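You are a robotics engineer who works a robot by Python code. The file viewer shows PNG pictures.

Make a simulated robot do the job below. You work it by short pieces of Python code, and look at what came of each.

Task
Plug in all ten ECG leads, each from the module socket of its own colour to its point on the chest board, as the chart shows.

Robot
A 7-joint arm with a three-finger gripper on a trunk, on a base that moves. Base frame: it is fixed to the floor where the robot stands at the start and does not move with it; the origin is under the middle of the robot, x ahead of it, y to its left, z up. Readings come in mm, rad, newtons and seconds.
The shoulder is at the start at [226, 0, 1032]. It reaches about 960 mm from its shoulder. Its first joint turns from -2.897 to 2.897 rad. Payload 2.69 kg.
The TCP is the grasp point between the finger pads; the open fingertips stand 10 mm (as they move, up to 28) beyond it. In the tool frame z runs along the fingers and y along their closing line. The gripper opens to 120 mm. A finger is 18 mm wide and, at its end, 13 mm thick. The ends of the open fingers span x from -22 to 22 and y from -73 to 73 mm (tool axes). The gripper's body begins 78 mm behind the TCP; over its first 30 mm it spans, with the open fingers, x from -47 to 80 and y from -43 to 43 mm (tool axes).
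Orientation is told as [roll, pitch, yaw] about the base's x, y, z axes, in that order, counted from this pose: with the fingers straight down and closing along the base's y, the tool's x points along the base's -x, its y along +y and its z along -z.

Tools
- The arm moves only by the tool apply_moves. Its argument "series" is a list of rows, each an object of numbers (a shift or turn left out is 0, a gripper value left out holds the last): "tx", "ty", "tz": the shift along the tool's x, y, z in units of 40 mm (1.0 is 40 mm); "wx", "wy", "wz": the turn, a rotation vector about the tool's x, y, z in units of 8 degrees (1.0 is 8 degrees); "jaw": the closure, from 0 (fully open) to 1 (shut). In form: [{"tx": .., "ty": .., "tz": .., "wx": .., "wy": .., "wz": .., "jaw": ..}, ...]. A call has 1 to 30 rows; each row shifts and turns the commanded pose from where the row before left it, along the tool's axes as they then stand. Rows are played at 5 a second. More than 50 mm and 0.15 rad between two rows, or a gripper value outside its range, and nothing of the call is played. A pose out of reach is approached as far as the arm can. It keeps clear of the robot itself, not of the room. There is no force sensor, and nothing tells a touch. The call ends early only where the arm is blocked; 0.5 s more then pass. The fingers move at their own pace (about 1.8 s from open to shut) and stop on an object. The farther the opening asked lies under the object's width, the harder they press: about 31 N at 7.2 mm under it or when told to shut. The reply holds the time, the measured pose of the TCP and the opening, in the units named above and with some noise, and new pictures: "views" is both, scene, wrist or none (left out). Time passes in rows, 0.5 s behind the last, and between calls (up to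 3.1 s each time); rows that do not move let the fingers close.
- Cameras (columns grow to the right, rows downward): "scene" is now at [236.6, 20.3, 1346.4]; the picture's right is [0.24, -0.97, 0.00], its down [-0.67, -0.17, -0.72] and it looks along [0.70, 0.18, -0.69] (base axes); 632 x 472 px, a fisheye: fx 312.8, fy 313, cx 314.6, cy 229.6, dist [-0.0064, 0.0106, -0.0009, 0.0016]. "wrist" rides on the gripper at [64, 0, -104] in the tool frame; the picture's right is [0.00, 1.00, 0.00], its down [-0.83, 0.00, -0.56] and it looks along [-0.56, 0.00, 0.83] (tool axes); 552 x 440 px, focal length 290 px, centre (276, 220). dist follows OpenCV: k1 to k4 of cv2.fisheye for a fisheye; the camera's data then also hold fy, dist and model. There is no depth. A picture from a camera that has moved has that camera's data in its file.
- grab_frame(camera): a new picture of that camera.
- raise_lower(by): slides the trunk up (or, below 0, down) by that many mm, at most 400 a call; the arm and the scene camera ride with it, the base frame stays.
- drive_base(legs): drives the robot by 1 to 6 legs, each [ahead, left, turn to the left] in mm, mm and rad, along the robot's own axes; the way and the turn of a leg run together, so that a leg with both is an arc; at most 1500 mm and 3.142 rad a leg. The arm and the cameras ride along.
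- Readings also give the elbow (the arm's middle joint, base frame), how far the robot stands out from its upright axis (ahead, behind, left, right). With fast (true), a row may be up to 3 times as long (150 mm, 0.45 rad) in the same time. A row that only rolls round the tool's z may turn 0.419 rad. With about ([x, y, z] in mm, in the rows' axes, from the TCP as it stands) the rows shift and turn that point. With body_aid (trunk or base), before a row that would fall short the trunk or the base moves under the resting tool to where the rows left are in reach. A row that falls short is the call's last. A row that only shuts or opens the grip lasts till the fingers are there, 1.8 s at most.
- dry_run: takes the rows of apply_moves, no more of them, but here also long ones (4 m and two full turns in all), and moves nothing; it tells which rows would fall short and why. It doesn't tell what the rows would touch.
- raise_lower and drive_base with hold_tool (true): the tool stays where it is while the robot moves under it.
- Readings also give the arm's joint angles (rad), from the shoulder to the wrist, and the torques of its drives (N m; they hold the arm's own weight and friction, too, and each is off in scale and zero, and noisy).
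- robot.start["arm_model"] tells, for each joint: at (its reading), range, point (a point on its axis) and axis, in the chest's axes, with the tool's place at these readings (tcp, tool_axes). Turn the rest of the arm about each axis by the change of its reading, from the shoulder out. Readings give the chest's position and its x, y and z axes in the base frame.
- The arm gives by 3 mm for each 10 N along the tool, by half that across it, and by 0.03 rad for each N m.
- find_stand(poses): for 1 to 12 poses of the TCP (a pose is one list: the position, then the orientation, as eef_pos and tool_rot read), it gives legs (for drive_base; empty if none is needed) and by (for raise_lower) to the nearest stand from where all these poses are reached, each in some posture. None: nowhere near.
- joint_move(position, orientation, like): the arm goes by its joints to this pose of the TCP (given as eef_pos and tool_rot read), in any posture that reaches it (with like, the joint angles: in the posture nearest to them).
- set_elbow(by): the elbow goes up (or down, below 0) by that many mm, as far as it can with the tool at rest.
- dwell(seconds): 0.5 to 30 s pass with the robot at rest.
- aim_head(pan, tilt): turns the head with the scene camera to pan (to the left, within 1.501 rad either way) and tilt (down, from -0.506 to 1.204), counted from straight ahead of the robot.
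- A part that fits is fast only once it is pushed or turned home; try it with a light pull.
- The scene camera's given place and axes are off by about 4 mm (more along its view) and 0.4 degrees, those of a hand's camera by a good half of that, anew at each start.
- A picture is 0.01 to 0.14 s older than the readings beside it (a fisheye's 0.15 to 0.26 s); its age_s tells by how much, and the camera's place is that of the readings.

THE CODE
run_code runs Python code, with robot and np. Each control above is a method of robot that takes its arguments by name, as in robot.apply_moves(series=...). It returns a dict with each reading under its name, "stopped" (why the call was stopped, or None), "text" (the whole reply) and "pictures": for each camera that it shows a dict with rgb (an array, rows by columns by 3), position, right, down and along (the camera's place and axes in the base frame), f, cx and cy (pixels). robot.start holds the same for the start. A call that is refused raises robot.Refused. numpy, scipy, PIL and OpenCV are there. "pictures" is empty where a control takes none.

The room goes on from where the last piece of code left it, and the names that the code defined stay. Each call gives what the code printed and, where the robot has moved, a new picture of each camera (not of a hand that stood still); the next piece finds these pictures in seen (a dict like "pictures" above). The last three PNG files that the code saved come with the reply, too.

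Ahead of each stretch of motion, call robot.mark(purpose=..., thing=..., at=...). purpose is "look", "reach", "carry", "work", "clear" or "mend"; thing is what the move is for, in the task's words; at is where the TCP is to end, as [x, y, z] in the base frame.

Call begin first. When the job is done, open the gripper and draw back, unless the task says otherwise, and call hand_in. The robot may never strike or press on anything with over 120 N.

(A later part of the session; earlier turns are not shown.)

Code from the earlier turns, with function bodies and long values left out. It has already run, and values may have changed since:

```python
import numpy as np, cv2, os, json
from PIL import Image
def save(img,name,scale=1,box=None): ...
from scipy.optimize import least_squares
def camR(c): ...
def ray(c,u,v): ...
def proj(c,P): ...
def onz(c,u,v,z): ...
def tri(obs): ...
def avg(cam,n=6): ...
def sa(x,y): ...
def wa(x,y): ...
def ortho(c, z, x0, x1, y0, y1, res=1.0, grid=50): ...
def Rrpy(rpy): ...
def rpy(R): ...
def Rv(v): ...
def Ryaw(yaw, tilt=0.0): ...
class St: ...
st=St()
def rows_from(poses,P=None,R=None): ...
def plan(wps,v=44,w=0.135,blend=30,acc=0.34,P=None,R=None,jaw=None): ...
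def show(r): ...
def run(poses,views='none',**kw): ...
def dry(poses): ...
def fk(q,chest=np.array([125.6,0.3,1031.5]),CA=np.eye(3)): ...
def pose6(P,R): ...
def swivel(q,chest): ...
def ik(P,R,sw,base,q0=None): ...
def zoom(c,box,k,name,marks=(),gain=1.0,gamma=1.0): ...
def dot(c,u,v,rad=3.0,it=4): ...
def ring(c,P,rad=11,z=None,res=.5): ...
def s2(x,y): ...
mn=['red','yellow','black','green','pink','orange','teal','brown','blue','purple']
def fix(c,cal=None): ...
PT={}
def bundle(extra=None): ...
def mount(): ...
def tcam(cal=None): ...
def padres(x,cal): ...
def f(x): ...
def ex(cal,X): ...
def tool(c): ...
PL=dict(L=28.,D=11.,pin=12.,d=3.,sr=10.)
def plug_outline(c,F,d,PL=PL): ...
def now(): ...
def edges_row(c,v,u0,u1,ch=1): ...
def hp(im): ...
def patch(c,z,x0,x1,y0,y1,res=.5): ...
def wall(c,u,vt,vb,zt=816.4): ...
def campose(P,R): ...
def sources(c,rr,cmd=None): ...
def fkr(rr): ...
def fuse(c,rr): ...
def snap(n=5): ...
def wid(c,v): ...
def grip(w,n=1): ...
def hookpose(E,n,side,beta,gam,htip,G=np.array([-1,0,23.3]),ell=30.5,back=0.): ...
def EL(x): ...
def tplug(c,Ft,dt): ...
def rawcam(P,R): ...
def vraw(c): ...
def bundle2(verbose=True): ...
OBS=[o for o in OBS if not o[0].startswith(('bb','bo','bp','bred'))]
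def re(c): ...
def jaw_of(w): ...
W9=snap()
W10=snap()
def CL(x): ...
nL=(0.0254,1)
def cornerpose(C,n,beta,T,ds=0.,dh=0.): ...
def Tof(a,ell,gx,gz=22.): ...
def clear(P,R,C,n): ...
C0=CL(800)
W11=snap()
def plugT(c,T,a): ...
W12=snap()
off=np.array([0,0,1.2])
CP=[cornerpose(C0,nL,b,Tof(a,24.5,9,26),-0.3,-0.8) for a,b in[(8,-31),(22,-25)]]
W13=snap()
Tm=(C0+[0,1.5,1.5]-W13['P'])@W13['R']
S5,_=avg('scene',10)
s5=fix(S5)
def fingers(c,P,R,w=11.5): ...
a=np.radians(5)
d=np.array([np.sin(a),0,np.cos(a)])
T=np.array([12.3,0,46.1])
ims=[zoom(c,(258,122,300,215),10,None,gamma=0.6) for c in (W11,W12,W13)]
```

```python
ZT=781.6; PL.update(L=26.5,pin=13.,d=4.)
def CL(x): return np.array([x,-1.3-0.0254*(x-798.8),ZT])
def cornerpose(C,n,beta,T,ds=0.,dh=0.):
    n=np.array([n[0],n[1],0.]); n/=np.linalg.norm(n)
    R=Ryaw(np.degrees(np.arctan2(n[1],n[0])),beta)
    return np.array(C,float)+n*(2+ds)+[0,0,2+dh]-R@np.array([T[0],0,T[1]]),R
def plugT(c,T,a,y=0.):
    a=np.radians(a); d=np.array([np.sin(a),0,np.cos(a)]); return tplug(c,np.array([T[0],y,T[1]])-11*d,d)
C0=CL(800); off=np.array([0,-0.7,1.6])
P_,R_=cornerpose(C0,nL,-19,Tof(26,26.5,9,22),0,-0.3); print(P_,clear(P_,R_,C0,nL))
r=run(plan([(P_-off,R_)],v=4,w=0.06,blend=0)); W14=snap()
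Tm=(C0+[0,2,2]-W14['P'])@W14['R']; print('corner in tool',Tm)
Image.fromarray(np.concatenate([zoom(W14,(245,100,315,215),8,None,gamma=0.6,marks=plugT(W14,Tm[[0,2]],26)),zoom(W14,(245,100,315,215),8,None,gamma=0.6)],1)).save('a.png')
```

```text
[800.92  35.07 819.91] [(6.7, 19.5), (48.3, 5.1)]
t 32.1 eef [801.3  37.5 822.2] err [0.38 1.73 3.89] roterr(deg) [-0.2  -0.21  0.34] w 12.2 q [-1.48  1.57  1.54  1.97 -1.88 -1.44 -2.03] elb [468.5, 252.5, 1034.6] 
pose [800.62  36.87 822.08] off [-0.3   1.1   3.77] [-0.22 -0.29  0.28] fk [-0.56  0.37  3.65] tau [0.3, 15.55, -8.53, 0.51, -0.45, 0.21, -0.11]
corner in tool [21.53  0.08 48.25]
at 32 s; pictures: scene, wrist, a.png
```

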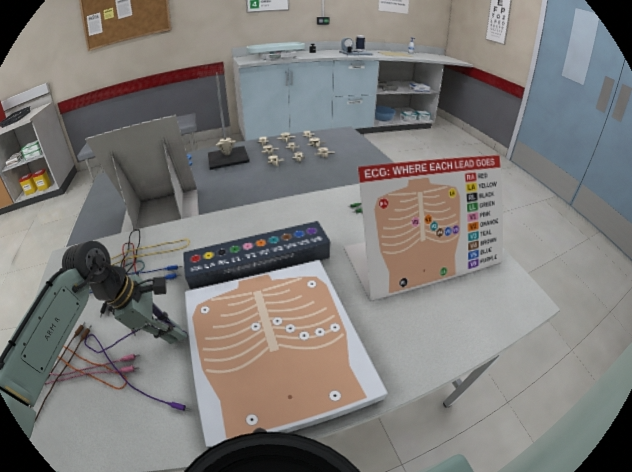

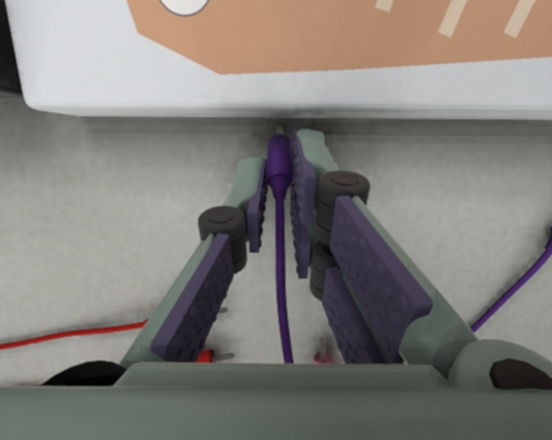

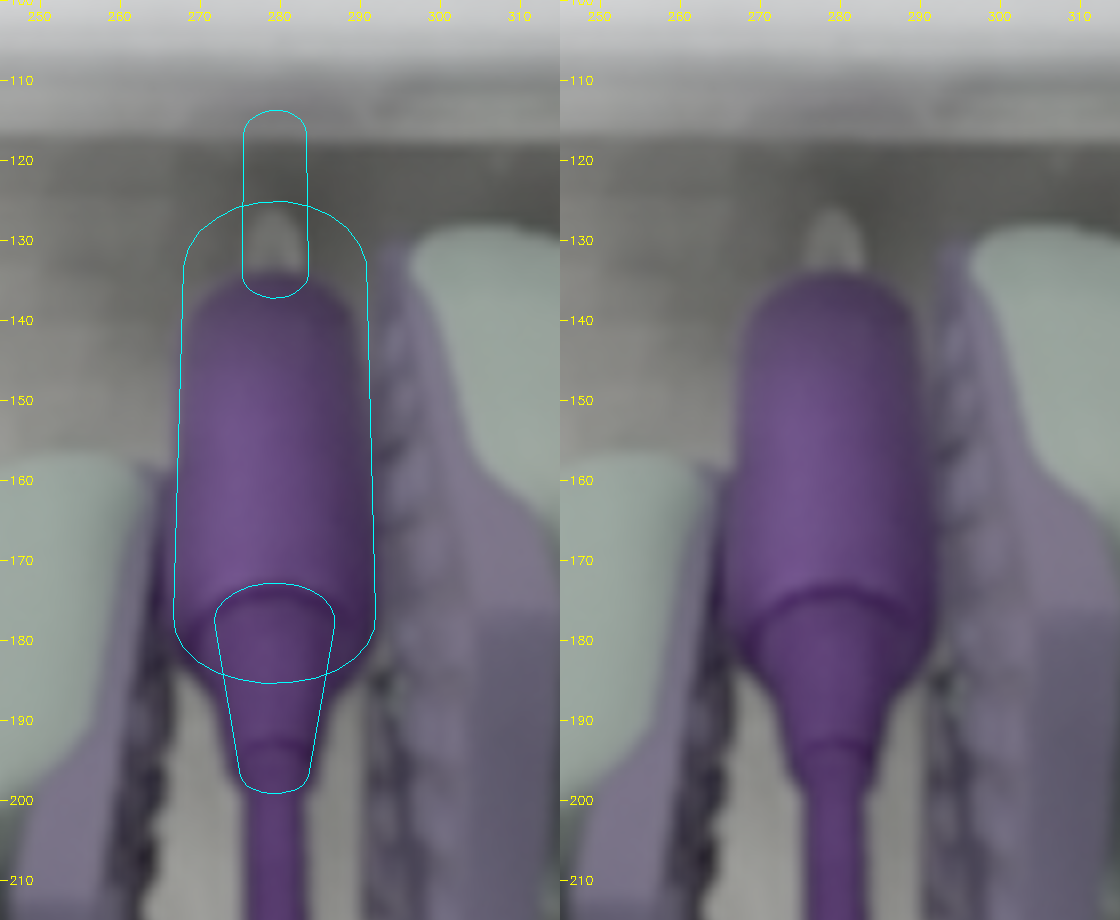

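```python
H=dict(T=np.array([16.6,-0.2,46.2]),a=16.2)
def tippose(S,h,yaw,H=None,dxy=(0,0)):
    H=H or globals()['H']; R=Ryaw(yaw,H['a'])
    return np.array(S,float)+[dxy[0],dxy[1],h+2]-R@H['T'],R
Ph,Rh=tippose(PT['V6'],18,30)
p0=[(st.P+[0,1,3],st.R,1.0),(st.P+[0,2,8],st.R,1.0)]
p=p0+plan([([795,30,900],Ryaw(85,-12)),([730,-200,945],Ryaw(45,10)),(Ph+[0,0,25],Rh),(Ph,Rh)],P=p0[-1][0],R=p0[-1][1],jaw=1.0)
print(len(p),Ph); dry(p)
robot.mark(purpose='carry',thing='purple lead',at=[float(v) for v in Ph])
r=run(p); W15=snap()
zoom(W15,(220,70,340,215),7,'a.png',gamma=0.7,marks=plugT(W15,H['T'][[0,2]],H['a'])+[proj(W15,PT['V6'])])
```

```text
14 [ 706.88 -288.74  884.91]
every row is in reach
t 35.3 eef [ 706.9 -290.6  885.6] err [ 0.02 -1.86  0.69] roterr(deg) [0.07 0.09 0.05] w 12.2 q [-0.51  1.91  1.46  2.35 -1.69 -1.61 -2.37] elb [711.1, 30.8, 1158.2] 
pose [ 707.7  -290.39  884.89] off [ 0.82 -1.65 -0.02] [ 0.03  0.19 -0.08] fk [ 1.04 -1.51 -0.04] tau [-0.73, 13.69, -8.53, -2.46, 0.41, -0.22, -0.07]
at 36 s; pictures: scene, wrist, a.png
```

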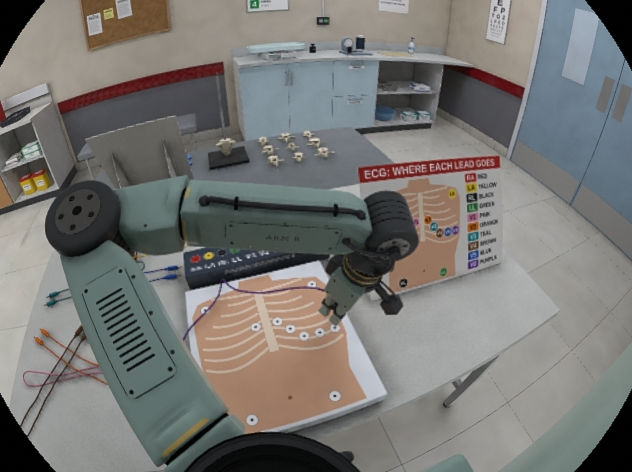

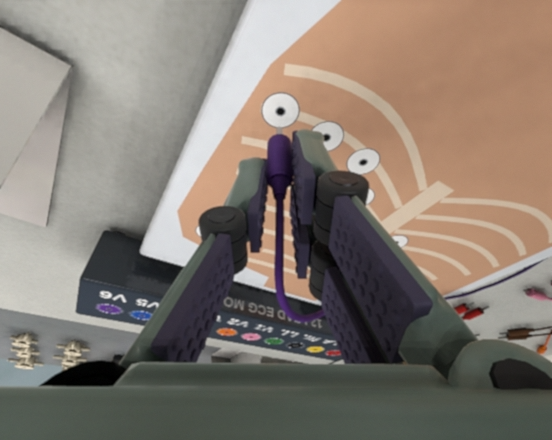

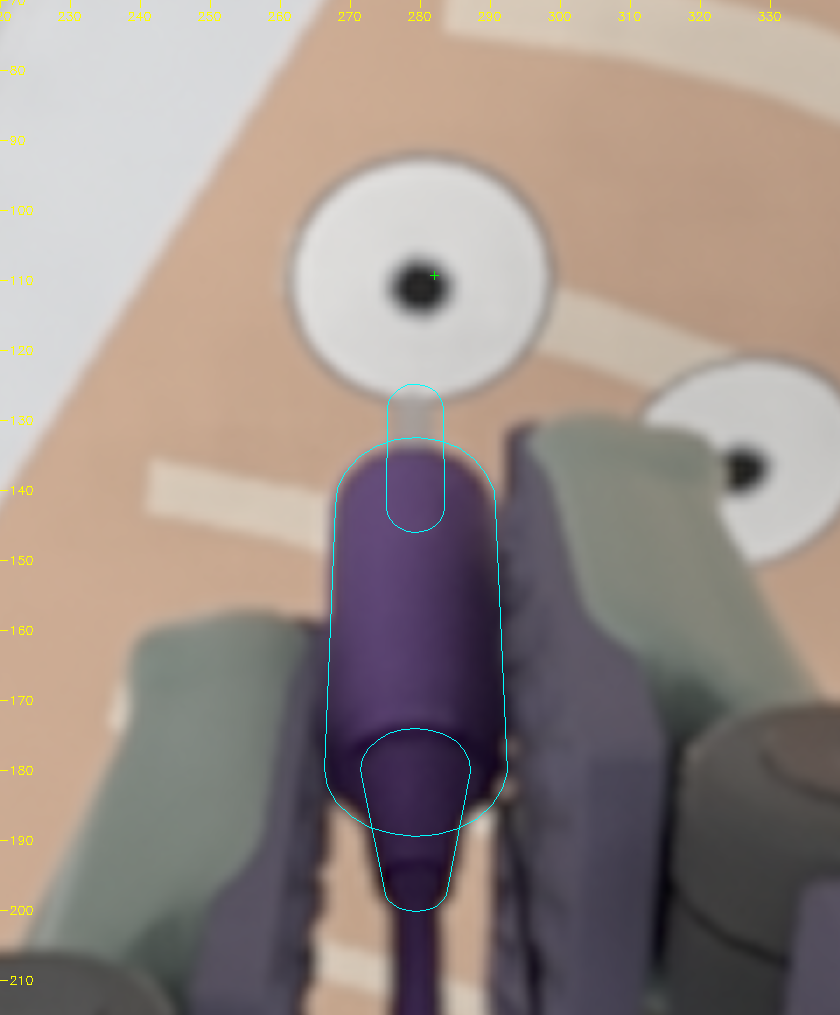

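```python
def addobs(c,names,sig=.25,rad=None):
    for n in names:
        uv=proj(c,PT[n]); dist=((PT[n]-c['position'])@c['along']); rr=rad or max(2.5,290*4.2/dist)
        u,v=dot(c,*uv,rr+1,it=3); u,v=dot(c,u,v,rr); print(n,np.round([u,v],2),np.round([u-uv[0],v-uv[1]],2)); OBS.append((n,c,u,v,sig))
addobs(W15,['V6','V4']); addobs(W12,['RA'])
zoom(W15,(80,280,350,365),4.5,'a.png',marks=[proj(W15,PT[n]) for n in mn])
print({n:proj(W15,PT[n]) for n in mn})
```

```text
V6 [280.06 111.07] [-1.91  1.8 ]
V4 [362.77 161.9 ] [-1.53  1.37]
RA [198.7   25.17] [ 1.75 -0.34]
{'red': array([333.87, 352.3 ]), 'yellow': array([315.12, 348.62]), 'black': array([297.21, 345.13]), 'green': array([274.18, 340.59]), 'pink': array([251.17, 336.14]), 'orange': array([227.01, 331.33]), 'teal': array([200.88, 326.3 ]), 'brown': array([172.66, 320.69]), 'blue': array([142.25, 314.71]), 'purple': array([109.06, 308.4 ])}
at 36 s; pictures: a.png
```

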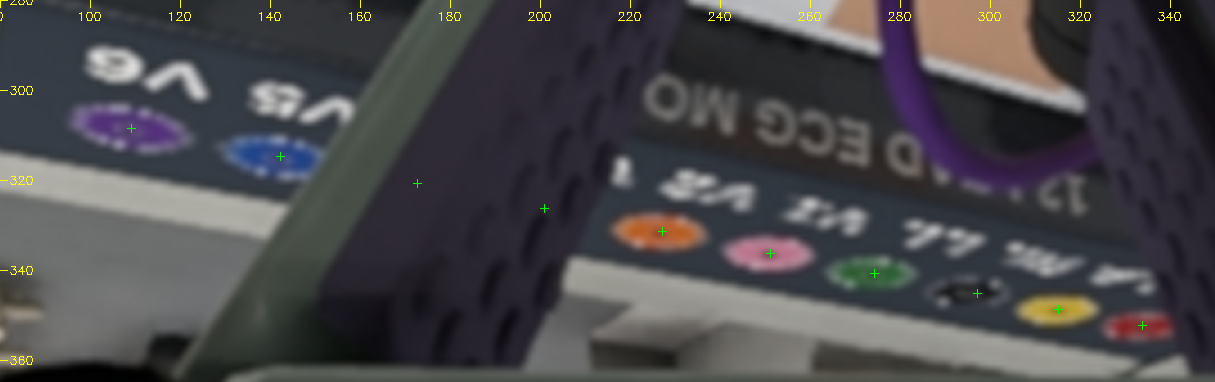

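```python
OBS+=[('purple',W15,108.9,308.5,.4),('orange',W15,226.4,331.4,.4),('pink',W15,250.9,336.2,.4),('green',W15,273.8,340.6,.4),('yellow',W15,315.0,348.7,.4)]
o=bundle2()
w15=re(W15); S=onz(w15,280.06,111.07,PT['V6'][2]); print(S)
tc=tcam()
def tooltip(u,v,z): 
    d=ray(tc,u,v); return tc['position']+d*(z-tc['position'][2])/d[2]
print(tooltip(278.7,129.8,46.2),tooltip(278.8,180,10.5))
```

```text
cal {'w': array([ 0.05,  1.97,  4.92, -0.03, -0.39, -0.05]), 's': array([ 0.42, -0.  , -3.76, -0.16,  0.37, -0.04])} sd [0.2  0.44 0.91 0.09 0.08 0.05 1.71 2.16 1.78 0.17 0.14 0.13]
bad []
LA [ 828.81 -287.81  816.53] [0.64 0.83 0.78]
LL [ 570.08 -234.46  816.52] [0.73 0.67 0.78]
RA [834.74 -43.79 816.53] [0.48 0.46 0.77]
RL [573.94 -84.13 816.52] [0.45 0.58 0.77]
V1 [ 760.89 -141.3   816.52] [0.84 0.68 0.78]
V2 [ 759.37 -187.09  816.52] [0.51 0.6  0.77]
V3 [ 733.97 -206.73  816.52] [0.81 0.71 0.78]
V4 [ 708.78 -227.08  816.52] [0.48 0.52 0.77]
V5 [ 705.18 -258.92  816.52] [0.83 0.76 0.78]
V6 [ 705.24 -290.82  816.52] [0.51 0.49 0.77]
blue [ 972.24 -306.99  842.21] [1.45 1.07 0.85]
brown [ 972.51 -274.04  842.21] [1.41 1.01 0.85]
green [ 973.35 -141.97  842.2 ] [0.75 0.65 0.84]
orange [ 973.04 -208.29  842.21] [1.12 0.73 0.85]
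pink [ 973.25 -175.24  842.22] [0.76 0.68 0.84]
purple [ 972.29 -340.    842.21] [1.3  0.83 0.85]
red [974.02 -43.04 842.21] [1.34 0.84 0.85]
teal [ 972.95 -240.92  842.21] [1.41 0.96 0.85]
yellow [973.73 -76.12 842.22] [0.8  0.63 0.85]
[ 705.49 -291.    816.52]
[16.4 -0.3 46.2] [ 5.88 -0.22 10.5 ]
at 36 s; pictures: none, as the robot has not moved
```

```python
H=dict(T=tooltip(278.7,129.8,45.8),a=16.4); print(H)
off=W15['P']-st.P
Pi,Ri=tippose(S,2,30)
robot.mark(purpose='work',thing='purple lead into V6',at=[float(v) for v in Pi-[0,0,15]])
r=run(plan([(Pi-off,Ri)],v=12)); W16=snap()
def circ(c,S,r): t=np.linspace(0,2*np.pi,40); return proj(c,np.array(S)+r*np.c_[np.cos(t),np.sin(t),0*t])
print('tip',W16['P']+W16['R']@H['T']-S)
Image.fromarray(np.concatenate([zoom(W16,(250,95,310,165),9,None,marks=[circ(W16,S,11),circ(W16,S,2.5)]),zoom(W16,(250,95,310,165),9,None)],1)).save('a.png')
```

```text
{'T': array([16.52, -0.31, 45.8 ]), 'a': 16.4}
t 36.5 eef [ 707.5 -288.2  870.8] err [ 0.45 -0.58  1.66] roterr(deg) [-0.24 -0.13 -0.06] w 12.2 q [-0.51  1.89  1.5   2.36 -1.65 -1.59 -2.38] elb [714.6, 26.7, 1152.6] 
pose [ 707.96 -288.2   870.67] off [ 0.91 -0.58  1.52] [-0.28 -0.07 -0.06] fk [ 1.36 -0.6   1.26] tau [0.4, 13.21, -8.52, -2.09, 0.45, -0.25, -0.16]
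tip [0.15 0.84 5.55]
at 37 s; pictures: scene, wrist, a.png
```

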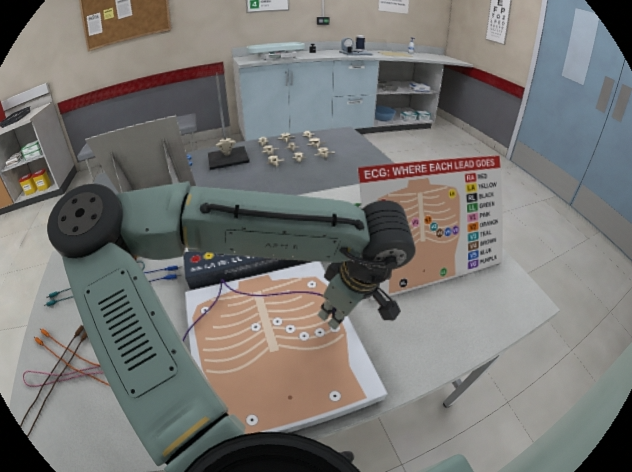

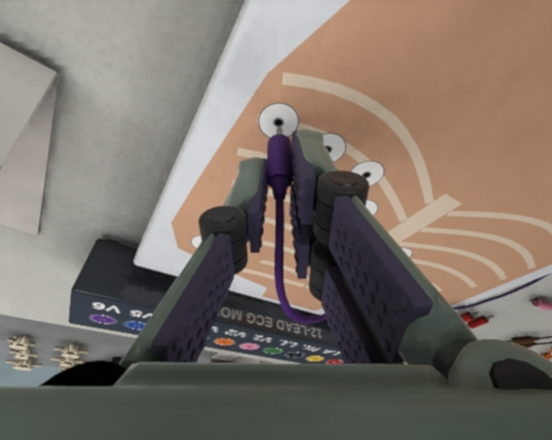

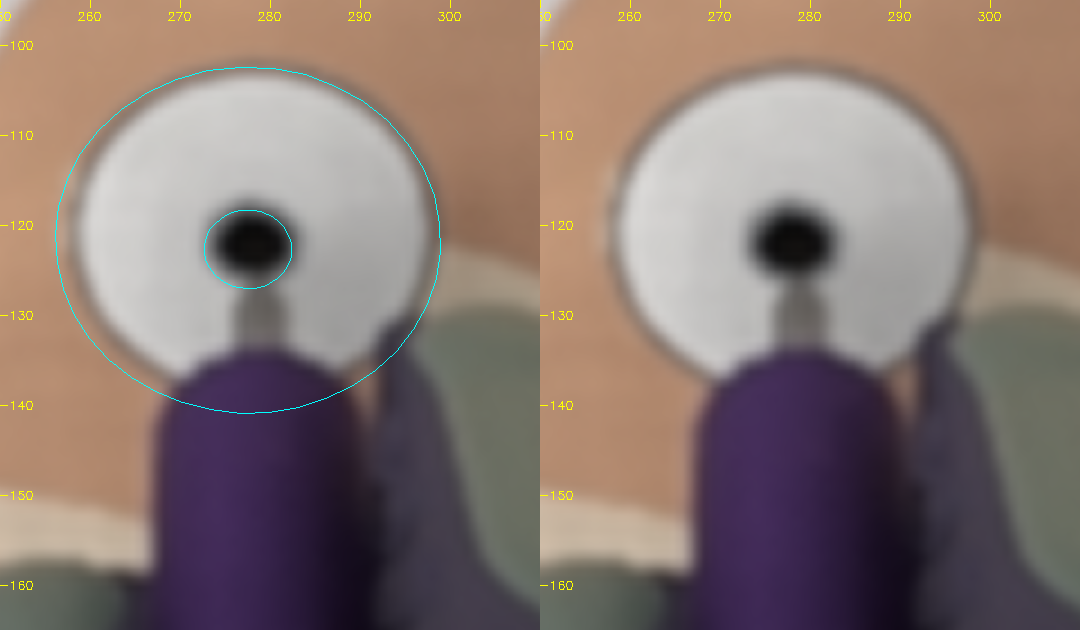

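```python
H['T']=tooltip(279,129.3,45.8)
S=onz(W16,278.1,122.0,PT['V6'][2]); e=W16['P']+W16['R']@H['T']-S; print(e)
P1=st.P-[e[0],e[1],2]; P2=P1-[0,0,e[2]-2+8]
r=run([(P1,st.R,1.0)]+plan([(P2,None)],v=5,P=P1)); W17=snap()
print('tip',W17['P']+W17['R']@H['T']-S)
Image.fromarray(np.concatenate([zoom(W17,(250,105,310,205),8,None,marks=[circ(W17,S,10.5),circ(W17,S,2.5)]),zoom(W17,(250,105,310,205),8,None,gamma=.7)],1)).save('a.png')
```

```text
[0.37 0.79 5.48]
t 37.9 eef [ 706.3 -287.9  859.7] err [-0.37  0.51  4.04] roterr(deg) [-0.51 -0.21 -0.14] w 12.2 q [-0.5   1.89  1.54  2.37 -1.62 -1.57 -2.4 ] elb [711.3, 27.9, 1145.8] 
pose [ 705.84 -288.88  859.56] off [-0.83 -0.47  3.9 ] [-0.53 -0.17 -0.06] fk [-1.14 -1.55  3.35] tau [-0.98, 12.93, -6.37, -1.23, 0.03, -0.66, -0.09]
tip [-1.66 -0.1  -5.62]
at 38 s; pictures: scene, wrist, a.png
```

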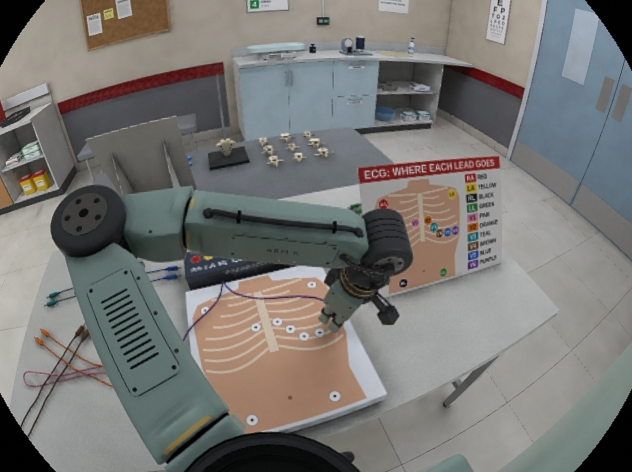

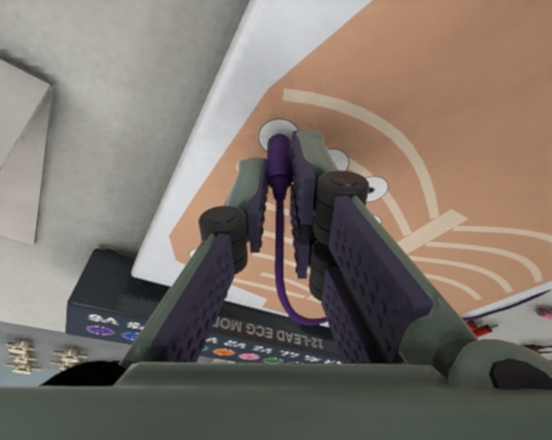

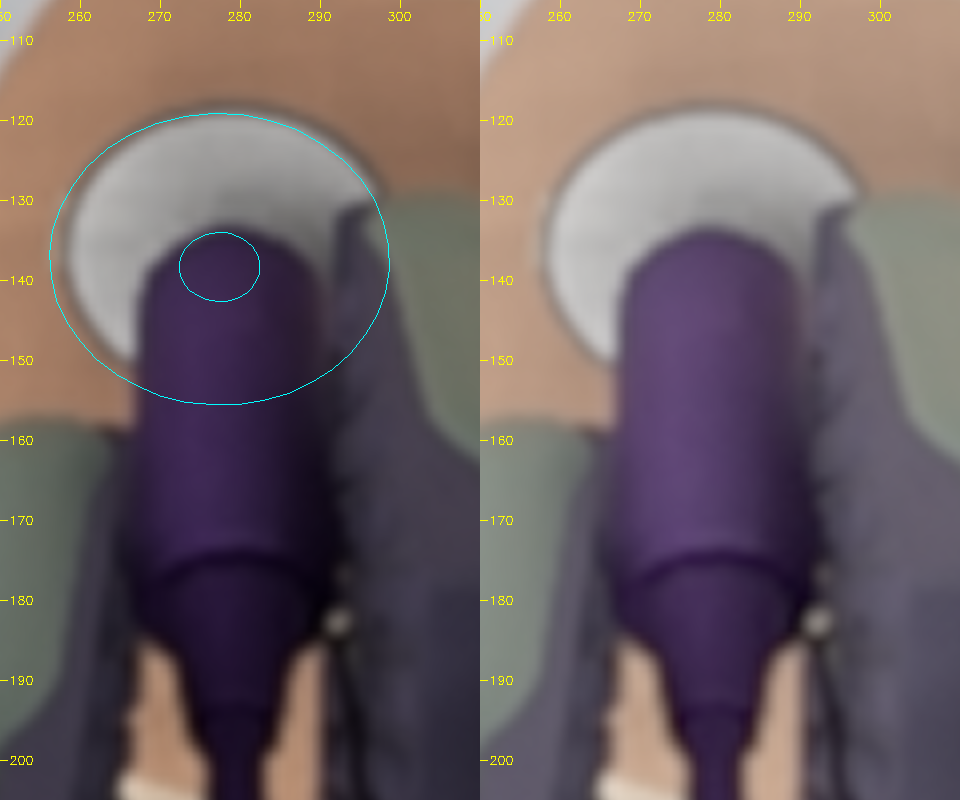

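```python
r=run(plan([(st.P+[0.5,0,-7.5],None)],v=4)); W18=snap()
print('tip',W18['P']+W18['R']@H['T']-S)
Image.fromarray(np.concatenate([zoom(W18,(250,105,310,205),8,None,marks=[circ(W18,S,10.5),circ(W18,S,5.5)]),zoom(W18,(250,105,310,205),8,None,gamma=.7)],1)).save('a.png')
```

```text
t 38.9 eef [ 707.2 -289.   854.6] err [ 0.03 -0.59  6.44] roterr(deg) [-0.33  0.02 -0.17] w 12.2 q [-0.5   1.88  1.55  2.37 -1.61 -1.57 -2.4 ] elb [717.9, 28.7, 1145.7] 
pose [ 706.24 -289.06  854.45] off [-0.93 -0.65  6.28] [-0.35 -0.   -0.1 ] fk [-1.66 -1.08  6.07] tau [-0.22, 10.7, -4.19, -1.21, 0.31, 0.22, -0.22]
tip [ -1.4   -0.13 -10.73]
at 39 s; pictures: scene, wrist, a.png
```

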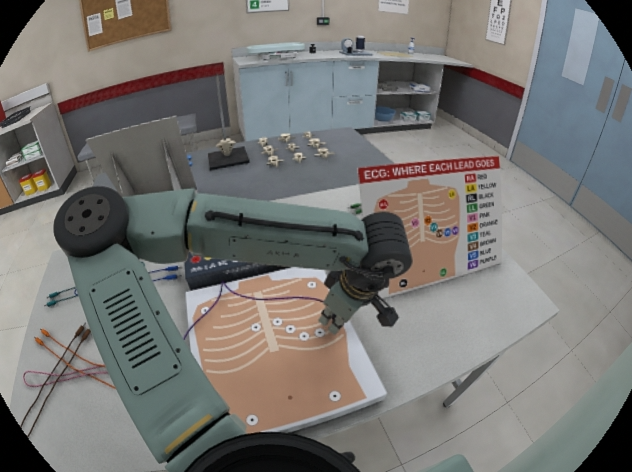

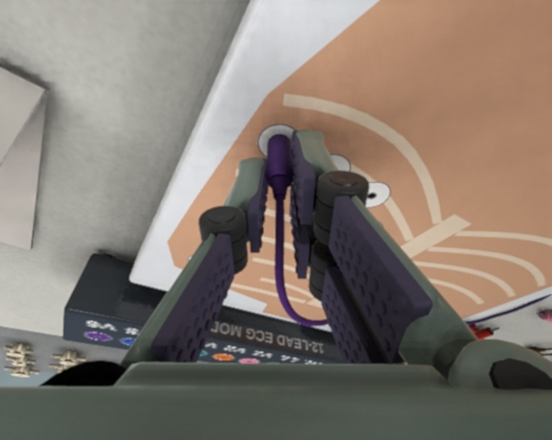

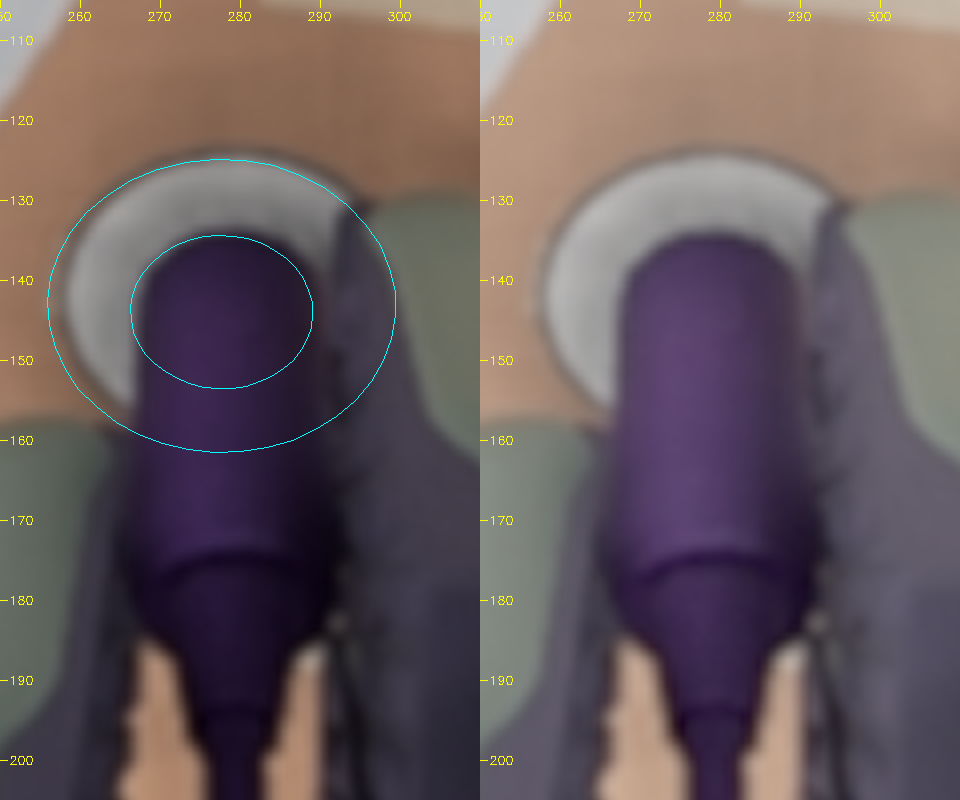

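```python
def tipz(r): 
    P,R=fkr(r); return P+R@H['T']-S
r=run([(st.P+[0,0,-1.5],st.R,1.),(st.P+[0,0,-3],st.R,1.)]); W19=snap(); print('tip',W19['P']+W19['R']@H['T']-S)
zc=W19['P'][2]
r=run(plan([([st.P[0],st.P[1],zc+0.6],None)],v=5)); W20=snap(); print('tip',W20['P']+W20['R']@H['T']-S)
Image.fromarray(np.concatenate([zoom(c,(250,115,310,185),6,None,gamma=.7) for c in(W18,W19,W20)],1)).save('a.png')
```

```text
t 39.5 eef [ 707.  -289.   854.6] err [-0.17 -0.59  9.44] roterr(deg) [-0.39 -0.21 -0.05] w 12.2 q [-0.49  1.88  1.55  2.37 -1.6  -1.57 -2.41] elb [718.0, 28.1, 1145.9] 
pose [ 706.13 -289.17  854.26] off [-1.04 -0.76  9.1 ] [-0.37 -0.24 -0.04] fk [-1.62 -0.98  9.13] tau [0.31, 8.78, -1.57, 0.1, -0.44, 0.88, -0.16]
tip [ -1.31  -0.26 -10.93]
t 40.5 eef [ 707.3 -288.9  854.6] err [ 0.13 -0.49 -0.26] roterr(deg) [-0.44  0.09 -0.07] w 12.2 q [-0.5   1.88  1.55  2.37 -1.61 -1.57 -2.4 ] elb [719.7, 28.0, 1144.1] 
pose [ 706.44 -289.09  855.22] off [-0.73 -0.68  0.36] [-0.47  0.04 -0.06] fk [-1.23 -1.24  1.38] tau [-1.96, 14.72, -9.42, -2.16, 0.44, -1.16, -0.16]
tip [-1.24 -0.26 -9.95]
at 41 s; pictures: scene, wrist, a.png
```

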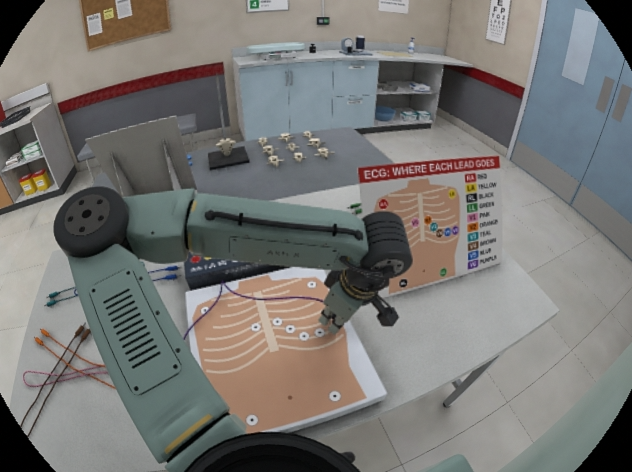

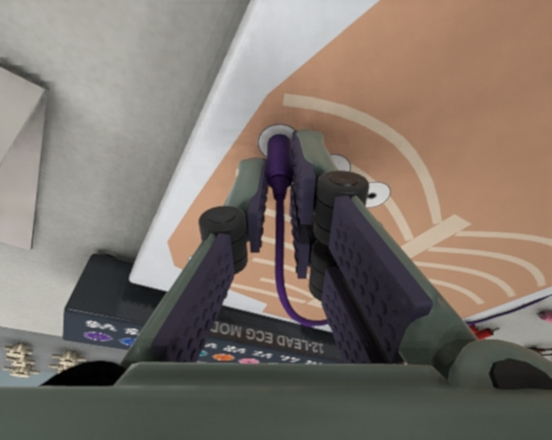

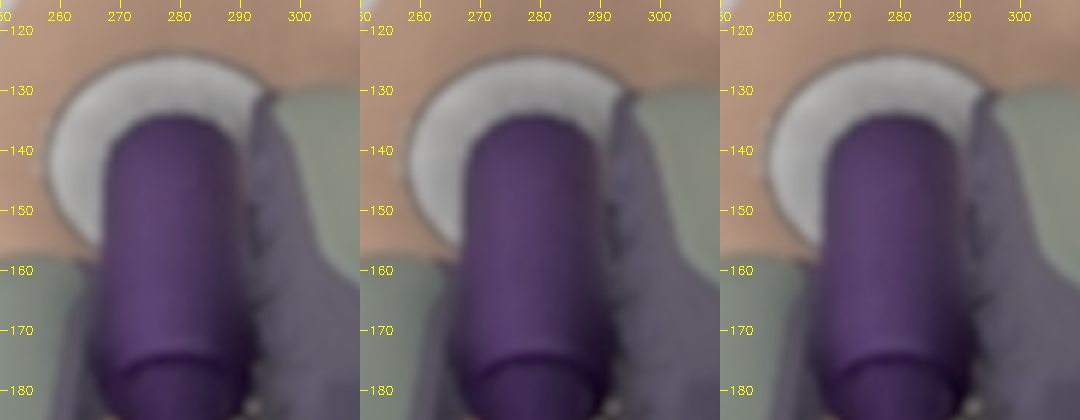

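```python
robot.mark(purpose='clear',thing='purple lead',at=[690,-300,930])
Pn=st.P+[0,0,-0.8]
p0=[(Pn,st.R,jaw_of(22))]*2
up=Pn+st.R@np.array([12,0,-55.])
p=p0+plan([(up,None),([720,-200,975],Ryaw(50,5),jaw_of(17)),([745,-10,960],Ryaw(80,0))],P=Pn,jaw=jaw_of(22))
dry(p); r=run(p); W21=snap(); S6,_=avg('scene',6)
save(W21['rgb'],'a.png',2); zoom(S6,(130,230,400,450),4,'b.png')
```

```text
every row is in reach
t 43.8 eef [744.4  -9.4 962.2] err [-0.6  0.6  2.2] roterr(deg) [-0.15  0.14  0.27] w 17.8 q [-1.41  1.78  1.2   2.19 -1.96 -1.74 -2.26] elb [488.6, 234.2, 1123.1] 
pose [742.92  -9.27 961.34] off [-2.08  0.73  1.34] [-0.21  0.13  0.19] fk [-2.31  0.69  1.07] tau [0.03, 14.75, -8.8, -2.68, 0.05, 0.07, -0.14]
at 44 s; pictures: scene, wrist, a.png, b.png
```

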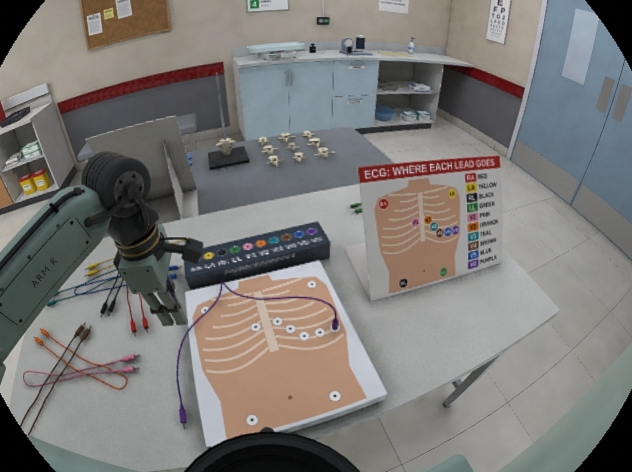

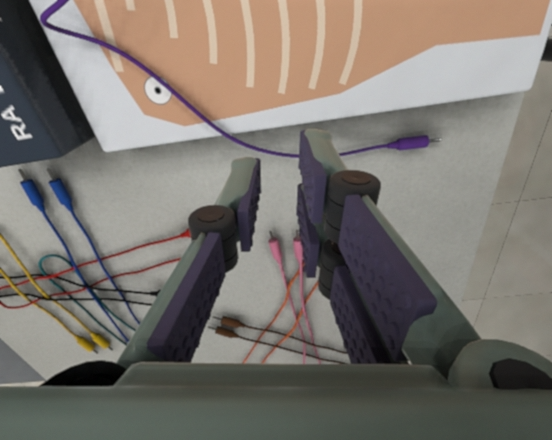

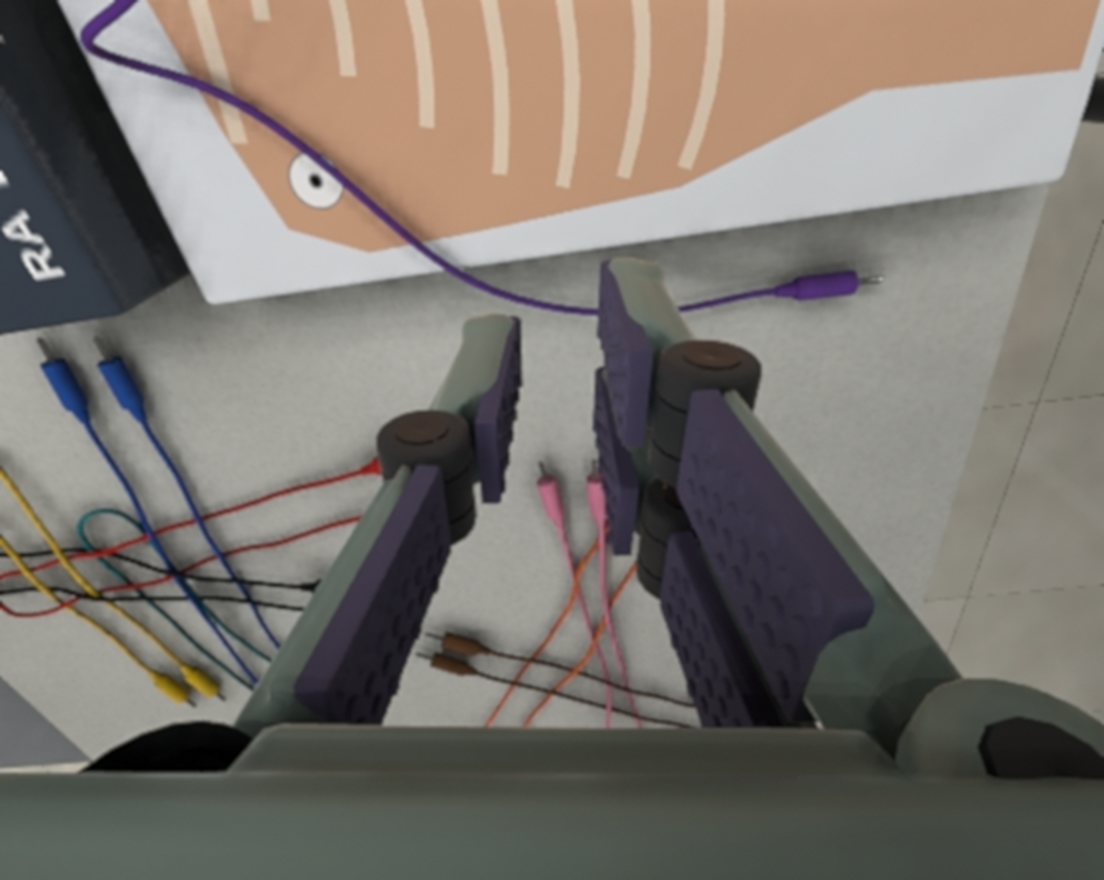

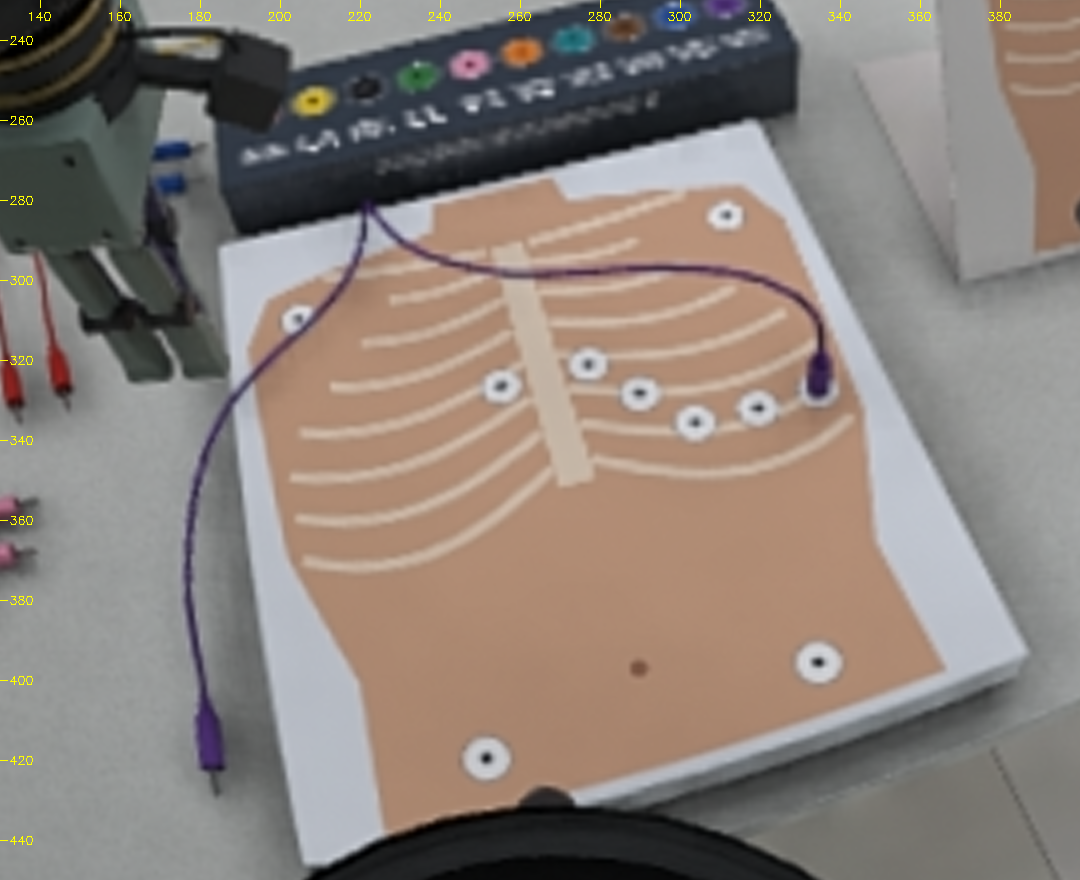

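```python
ZT=782.0; ZP=ZT+5.5; PL.update(L=26.5,pin=12.6,d=3.2)
COL=dict(purple=(90,45,135),blue=(30,65,160),brown=(100,62,40),teal=(20,115,115),orange=(215,105,30),pink=(215,120,155),yellow=(205,175,30),green=(35,115,50),red=(175,30,30),black=(25,25,27))
def top(c,C,z,half=32,res=.4):
    a=np.arange(-half,half+1e-6,res); X,Y=np.meshgrid(C[0]+a,C[1]+a,indexing='ij')
    uv=proj(c,np.stack([X,Y,0*X+z],-1)).astype(np.float32)
    return cv2.remap(c['rgb'].astype(np.float32),uv[...,0],uv[...,1],cv2.INTER_LINEAR),X,Y
def ness(im,col):
    if col=='black': return np.clip(1-im.mean(2)/np.percentile(im.mean(2),70),0,1)*np.clip(1.5-(im.max(2)-im.min(2))/20,0,1)
    k=np.array(COL[col],float); k=k-k.mean(); k/=np.linalg.norm(k); ch=im-im.mean(2,keepdims=True); ch=ch-np.array([1.5,1.5,-3])*im.mean(2,keepdims=True)/150
    al=ch@k; return np.clip(al-0.7*np.linalg.norm(ch-al[...,None]*k,axis=2),0,None)/(0.35*im.mean(2)+40)
def findplug(c,col,C,d,z=None,verbose=True):
    """centre of the body and pin direction of a lying plug, from a guess"""
    z=z or ZP; C=np.array([C[0],C[1],z],float); im,X,Y=top(c,C,z); N=ness(im,col); th0=np.arctan2(d[1],d[0])
    def model(p):
        s=(X-p[0])*np.cos(p[2])+(Y-p[1])*np.sin(p[2]); t=-(X-p[0])*np.sin(p[2])+(Y-p[1])*np.cos(p[2])
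        vd=np.r_[p[0],p[1],z]-c['position']; ks=(vd[0]*np.cos(p[2])+vd[1]*np.sin(p[2]))/vd[2]; kt=(-vd[0]*np.sin(p[2])+vd[1]*np.cos(p[2]))/vd[2]
        w=np.hypot(1,kt); cap=abs(ks)*np.sqrt(np.clip(25-(t/w)**2,0,None))*.9; sg=lambda x:1/(1+np.exp(-np.clip(x/.45,-30,30)))
        body=sg(5.5*w-np.abs(t))*sg(13.1+cap-np.abs(s)); sr=sg(np.interp(s,[-23.3,-13.2],[2.2,3.7])*w-np.abs(t))*sg(s+23.3)*(s<0); cb=sg(1.5*w-np.abs(t))*(s<0)
        return np.maximum(np.maximum(body,sr),.7*cb),s,t,w
    p=np.array([C[0],C[1],th0]); best=-1e9
    for dx in(-4,-2,0,2,4):
        for dy in(-4,-2,0,2,4):
            for da in(-.15,0,.15):
                q=p+[dx,dy,da]; m,s_,t_,w=model(q); sc=(m*N).sum()/m.sum()
                if sc>best: best,p1=sc,q
    for _ in range(2):
        m,s_,t_,w=model(p1); W=(np.abs(t_)<5.5*w+3)&(s_<18)&(s_>-26); hi=np.percentile(N[m>.9],30); Nn=np.clip((N/hi-.15)/.7,0,1)
        o=least_squares(lambda q:(model(q)[0]-Nn)[W],p1,x_scale=[1,1,.05],loss='soft_l1',f_scale=.3); p1=o.x
    if verbose: print(col,'centre',p1[:2],'dir',np.degrees(p1[2]).round(1),'rms',np.sqrt(np.mean(o.fun**2)).round(2))
    return np.r_[p1[:2],z],np.array([np.cos(p1[2]),np.sin(p1[2]),0])
def lying(c,C,d): return plug_outline(c,C+13.25*d,d)
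def around(c,P,half,k,name,marks=(),**kw):
    u,v=proj(c,P); return zoom(c,(int(u-half),int(v-half),int(u+half),int(v+half)),k,name,marks=marks,**kw)
def yawof(d,near=0):
    y=np.degrees(np.arctan2(-d[1],-d[0])); return y+360*np.round((near-y)/360)
C,d=findplug(W21,'purple',onz(W21,413,142.5,ZP),(-1,-0.1))
print('check',findplug(re(W9),'purple',(783,24),(0.44,-0.9)))
around(W21,C,35,8,'a.png',lying(W21,C,d))
Ph=np.r_[(C-8.75*d)[:2],842]; p=plan([(Ph+[8,0,25],Ryaw(yawof(d)+8),jaw_of(18)),(Ph,Ryaw(yawof(d)))]); print(Ph); dry(p)
```

```text
purple centre [621.23  45.13] dir -183.1 rms 0.07
purple centre [782.77  25.69] dir -63.4 rms 0.08
check (array([782.77,  25.69, 787.5 ]), array([ 0.45, -0.89,  0.  ]))
[629.97  44.66 842.  ]
every row is in reach
at 44 s; pictures: scene, wrist, a.png
```

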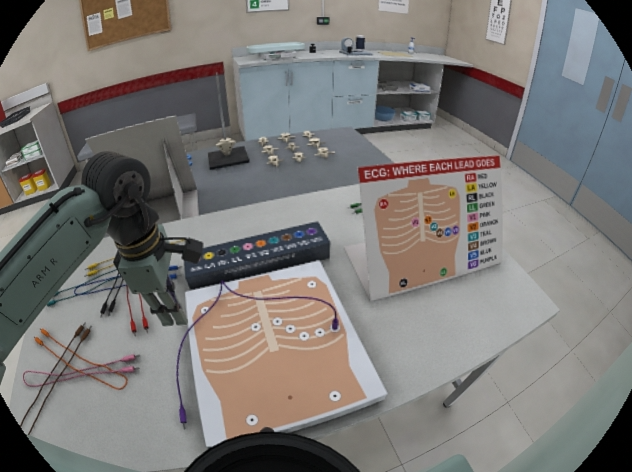

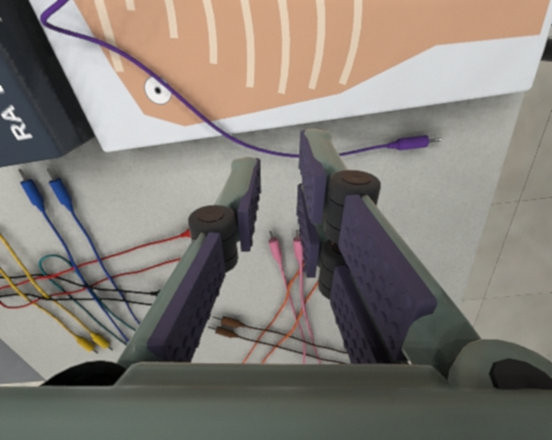

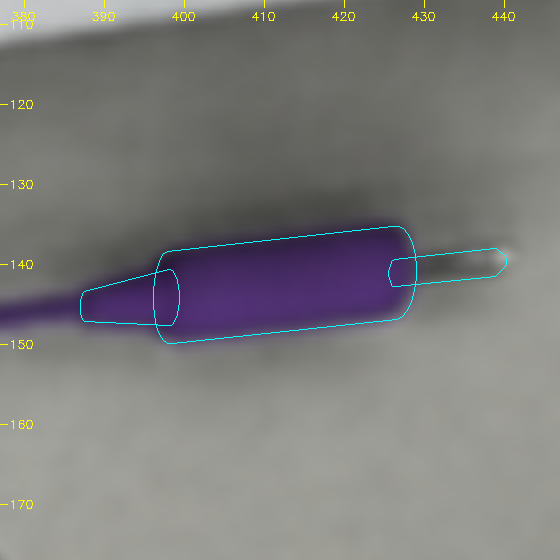

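```python
robot.mark(purpose='reach',thing='purple lead',at=[630,45,809])
r=run(p); Wh=snap(3)
C,d=findplug(Wh,'purple',C,d)
off=Wh['P']-st.P; off[2]=0.9
Pg=np.r_[(C-8.75*d)[:2],ZT+27.4]-off; Rg=Ryaw(yawof(d))
r=run(plan([(Pg,Rg,None)],v=20)+[(Pg,Rg,jaw_of(8.3))]); Wg=snap(3)
print('plug in tool',(C-Wg['P'])@Wg['R'])
Image.fromarray(np.concatenate([zoom(Wh,(240,80,320,215),5,None,marks=lying(Wh,C,d)),zoom(Wg,(240,80,320,215),5,None,marks=lying(Wg,C,d),gamma=.7)],1)).save('a.png')
```

```text
t 47.0 eef [630.6  44.3 841.2] err [ 0.63 -0.36 -0.8 ] roterr(deg) [-0.01 -0.17  0.21] w 17.8 q [-1.84  1.55  1.42  2.55 -1.69 -1.67 -0.67] elb [334.9, 252.4, 1039.0] 
pose [629.85  44.19 841.39] off [-0.13 -0.48 -0.61] [-0.03 -0.15  0.18] fk [ 0.06 -0.81 -0.29] tau [-0.61, 13.16, -8.23, -0.98, -0.07, -0.05, -0.1]
purple centre [622.34  44.69] dir 177.2 rms 0.09
t 48.7 eef [630.2  45.4 809. ] err [-1.    0.66  0.5 ] roterr(deg) [-0.01 -0.11 -0.06] w 11.7 q [-1.85  1.51  1.53  2.56 -1.57 -1.64 -0.67] elb [337.2, 253.9, 1020.4] 
pose [630.73  44.31 809.27] off [-0.48 -0.43  0.77] [-0.05 -0.08 -0.04] fk [-0.3  -1.05  0.65] tau [-0.2, 12.99, -8.14, -0.04, 0.07, 0.05, -0.12]
plug in tool [ 8.43 -0.02 21.76]
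at 49 s; pictures: scene, wrist, a.png
```

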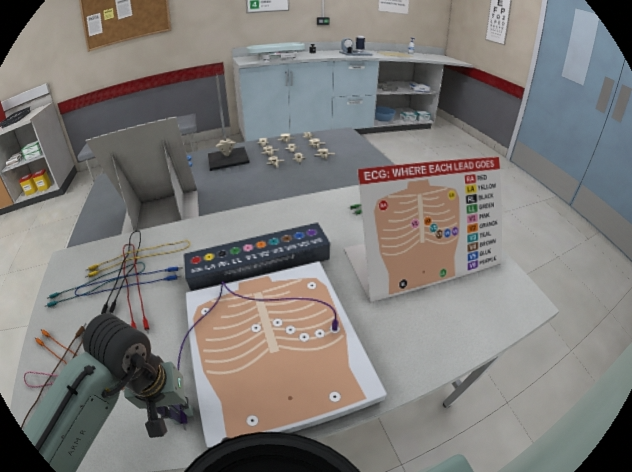

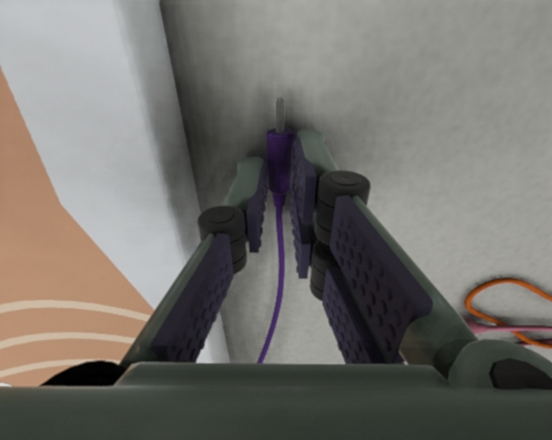

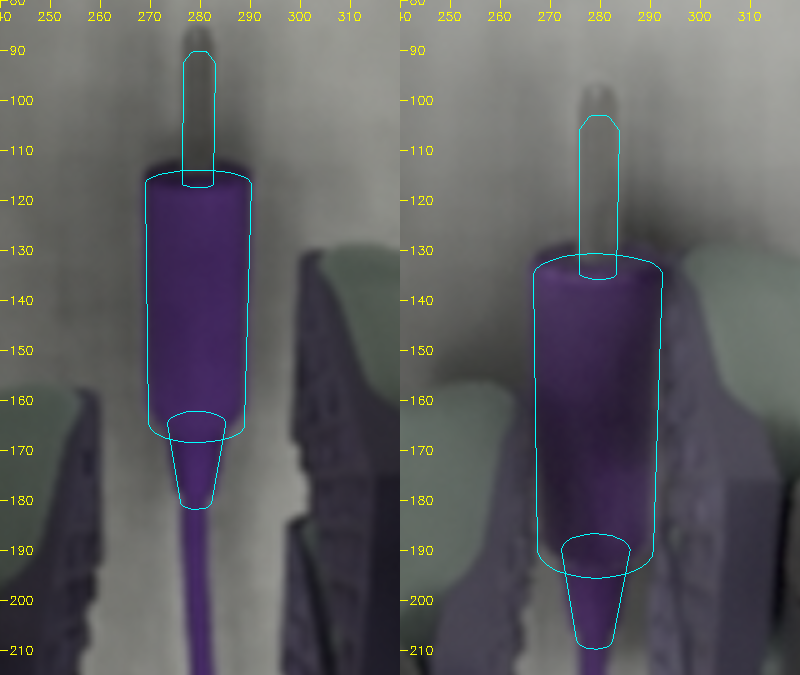

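```python
ZT=781.4; ZP=ZT+5.5; PL.update(L=26.,pin=14.,d=3.2); RP=1.6; PIN=12.4
def cornerpose(C,n,beta,T,ds=0.,dh=0.):
    n=np.array([n[0],n[1],0.]); n/=np.linalg.norm(n)
    R=Ryaw(np.degrees(np.arctan2(n[1],n[0])),beta)
    return np.array(C,float)+n*(RP+ds)+[0,0,RP+dh]-R@np.array([T[0],0,T[1]]),R
def plugT(c,T,a,y=0.):
    a=np.radians(a); d=np.array([np.sin(a),0,np.cos(a)]); return tplug(c,np.array([T[0],y,T[1]])-PIN*d,d)
def lying(c,C,d): return plug_outline(c,C+13*d,d)
def roll(C,n,tx=35.3,end=(18.5,47.5)):
    """poses that set the pin in the corner and roll the hand back over it"""
    e=tx-35.3
    TS=[((35.3+e,22.4),25),((34.3+.8*e,27.7),17),((32.6+.6*e,32.6),9),((30.1+.4*e,37.1),1),((26.9+.2*e,41.2),-7),((23.0,44.7),-15),(end,-23)]
    off=np.array([0,0,0.9])
    pre=cornerpose(C,n,25,TS[0][0],4,4); pre=(pre[0]-off,pre[1])
    CP=[cornerpose(C,n,b,T,-1.3,-0.7) for T,b in TS]
    return pre,[(P_-off,R_) for P_,R_ in CP]
def then(p,wps,**kw): return p+plan(wps,P=p[-1][0],R=p[-1][1],jaw=p[-1][2],**kw)
C0=CL(745); pre,CP=roll(C0,nL)
print([clear(P_+[0,0,.9],R_,C0,nL) for P_,R_ in CP])
p=plan([(st.P+[3,3,22],None),(pre[0]+[-10,14,18],Ryaw(80,20)),pre],blend=12)
p2=plan(CP,v=6,w=0.1,blend=0,P=p[-1][0],R=p[-1][1]); print(len(p),len(p2)); dry(p+p2)
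robot.mark(purpose='work',thing='purple lead',at=[float(v) for v in CP[-1][0]])
r=run(p+p2); Wc=snap(4)
Tm=(C0+[0,RP,RP]-Wc['P'])@Wc['R']; print('corner in tool',Tm)
Image.fromarray(np.concatenate([zoom(Wc,(250,105,310,210),7,None,gamma=0.6,marks=plugT(Wc,Tm[[0,2]],22)),zoom(Wc,(250,105,310,210),7,None,gamma=0.6)],1)).save('a.png')
```

```text
[[(14.5, 1.9), (54.4, 20.5)], [(12.0, 4.7), (54.1, 17.6)], [(10.0, 7.6), (53.4, 14.5)], [(8.2, 10.6), (52.2, 11.4)], [(6.8, 13.9), (50.5, 8.5)], [(5.7, 17.3), (48.2, 5.9)], [(4.9, 20.7), (45.4, 3.5)]]
15 12
every row is in reach
t 54.4 eef [745.7  36.6 819.1] err [-0.21  0.66  1.2 ] roterr(deg) [ 0.19 -0.43  0.21] w 11.7 q [-1.63  1.44  1.47  2.11 -1.87 -1.54 -2.04] elb [410.8, 254.5, 983.5] 
pose [745.42  35.88 819.05] off [-0.49 -0.07  1.15] [ 0.12 -0.4   0.28] fk [-0.16 -0.83  0.53] tau [0.21, 15.0, -9.68, 1.6, -1.06, 0.61, -0.13]
corner in tool [17.52 -0.04 46.51]
at 54 s; pictures: scene, wrist, a.png
```

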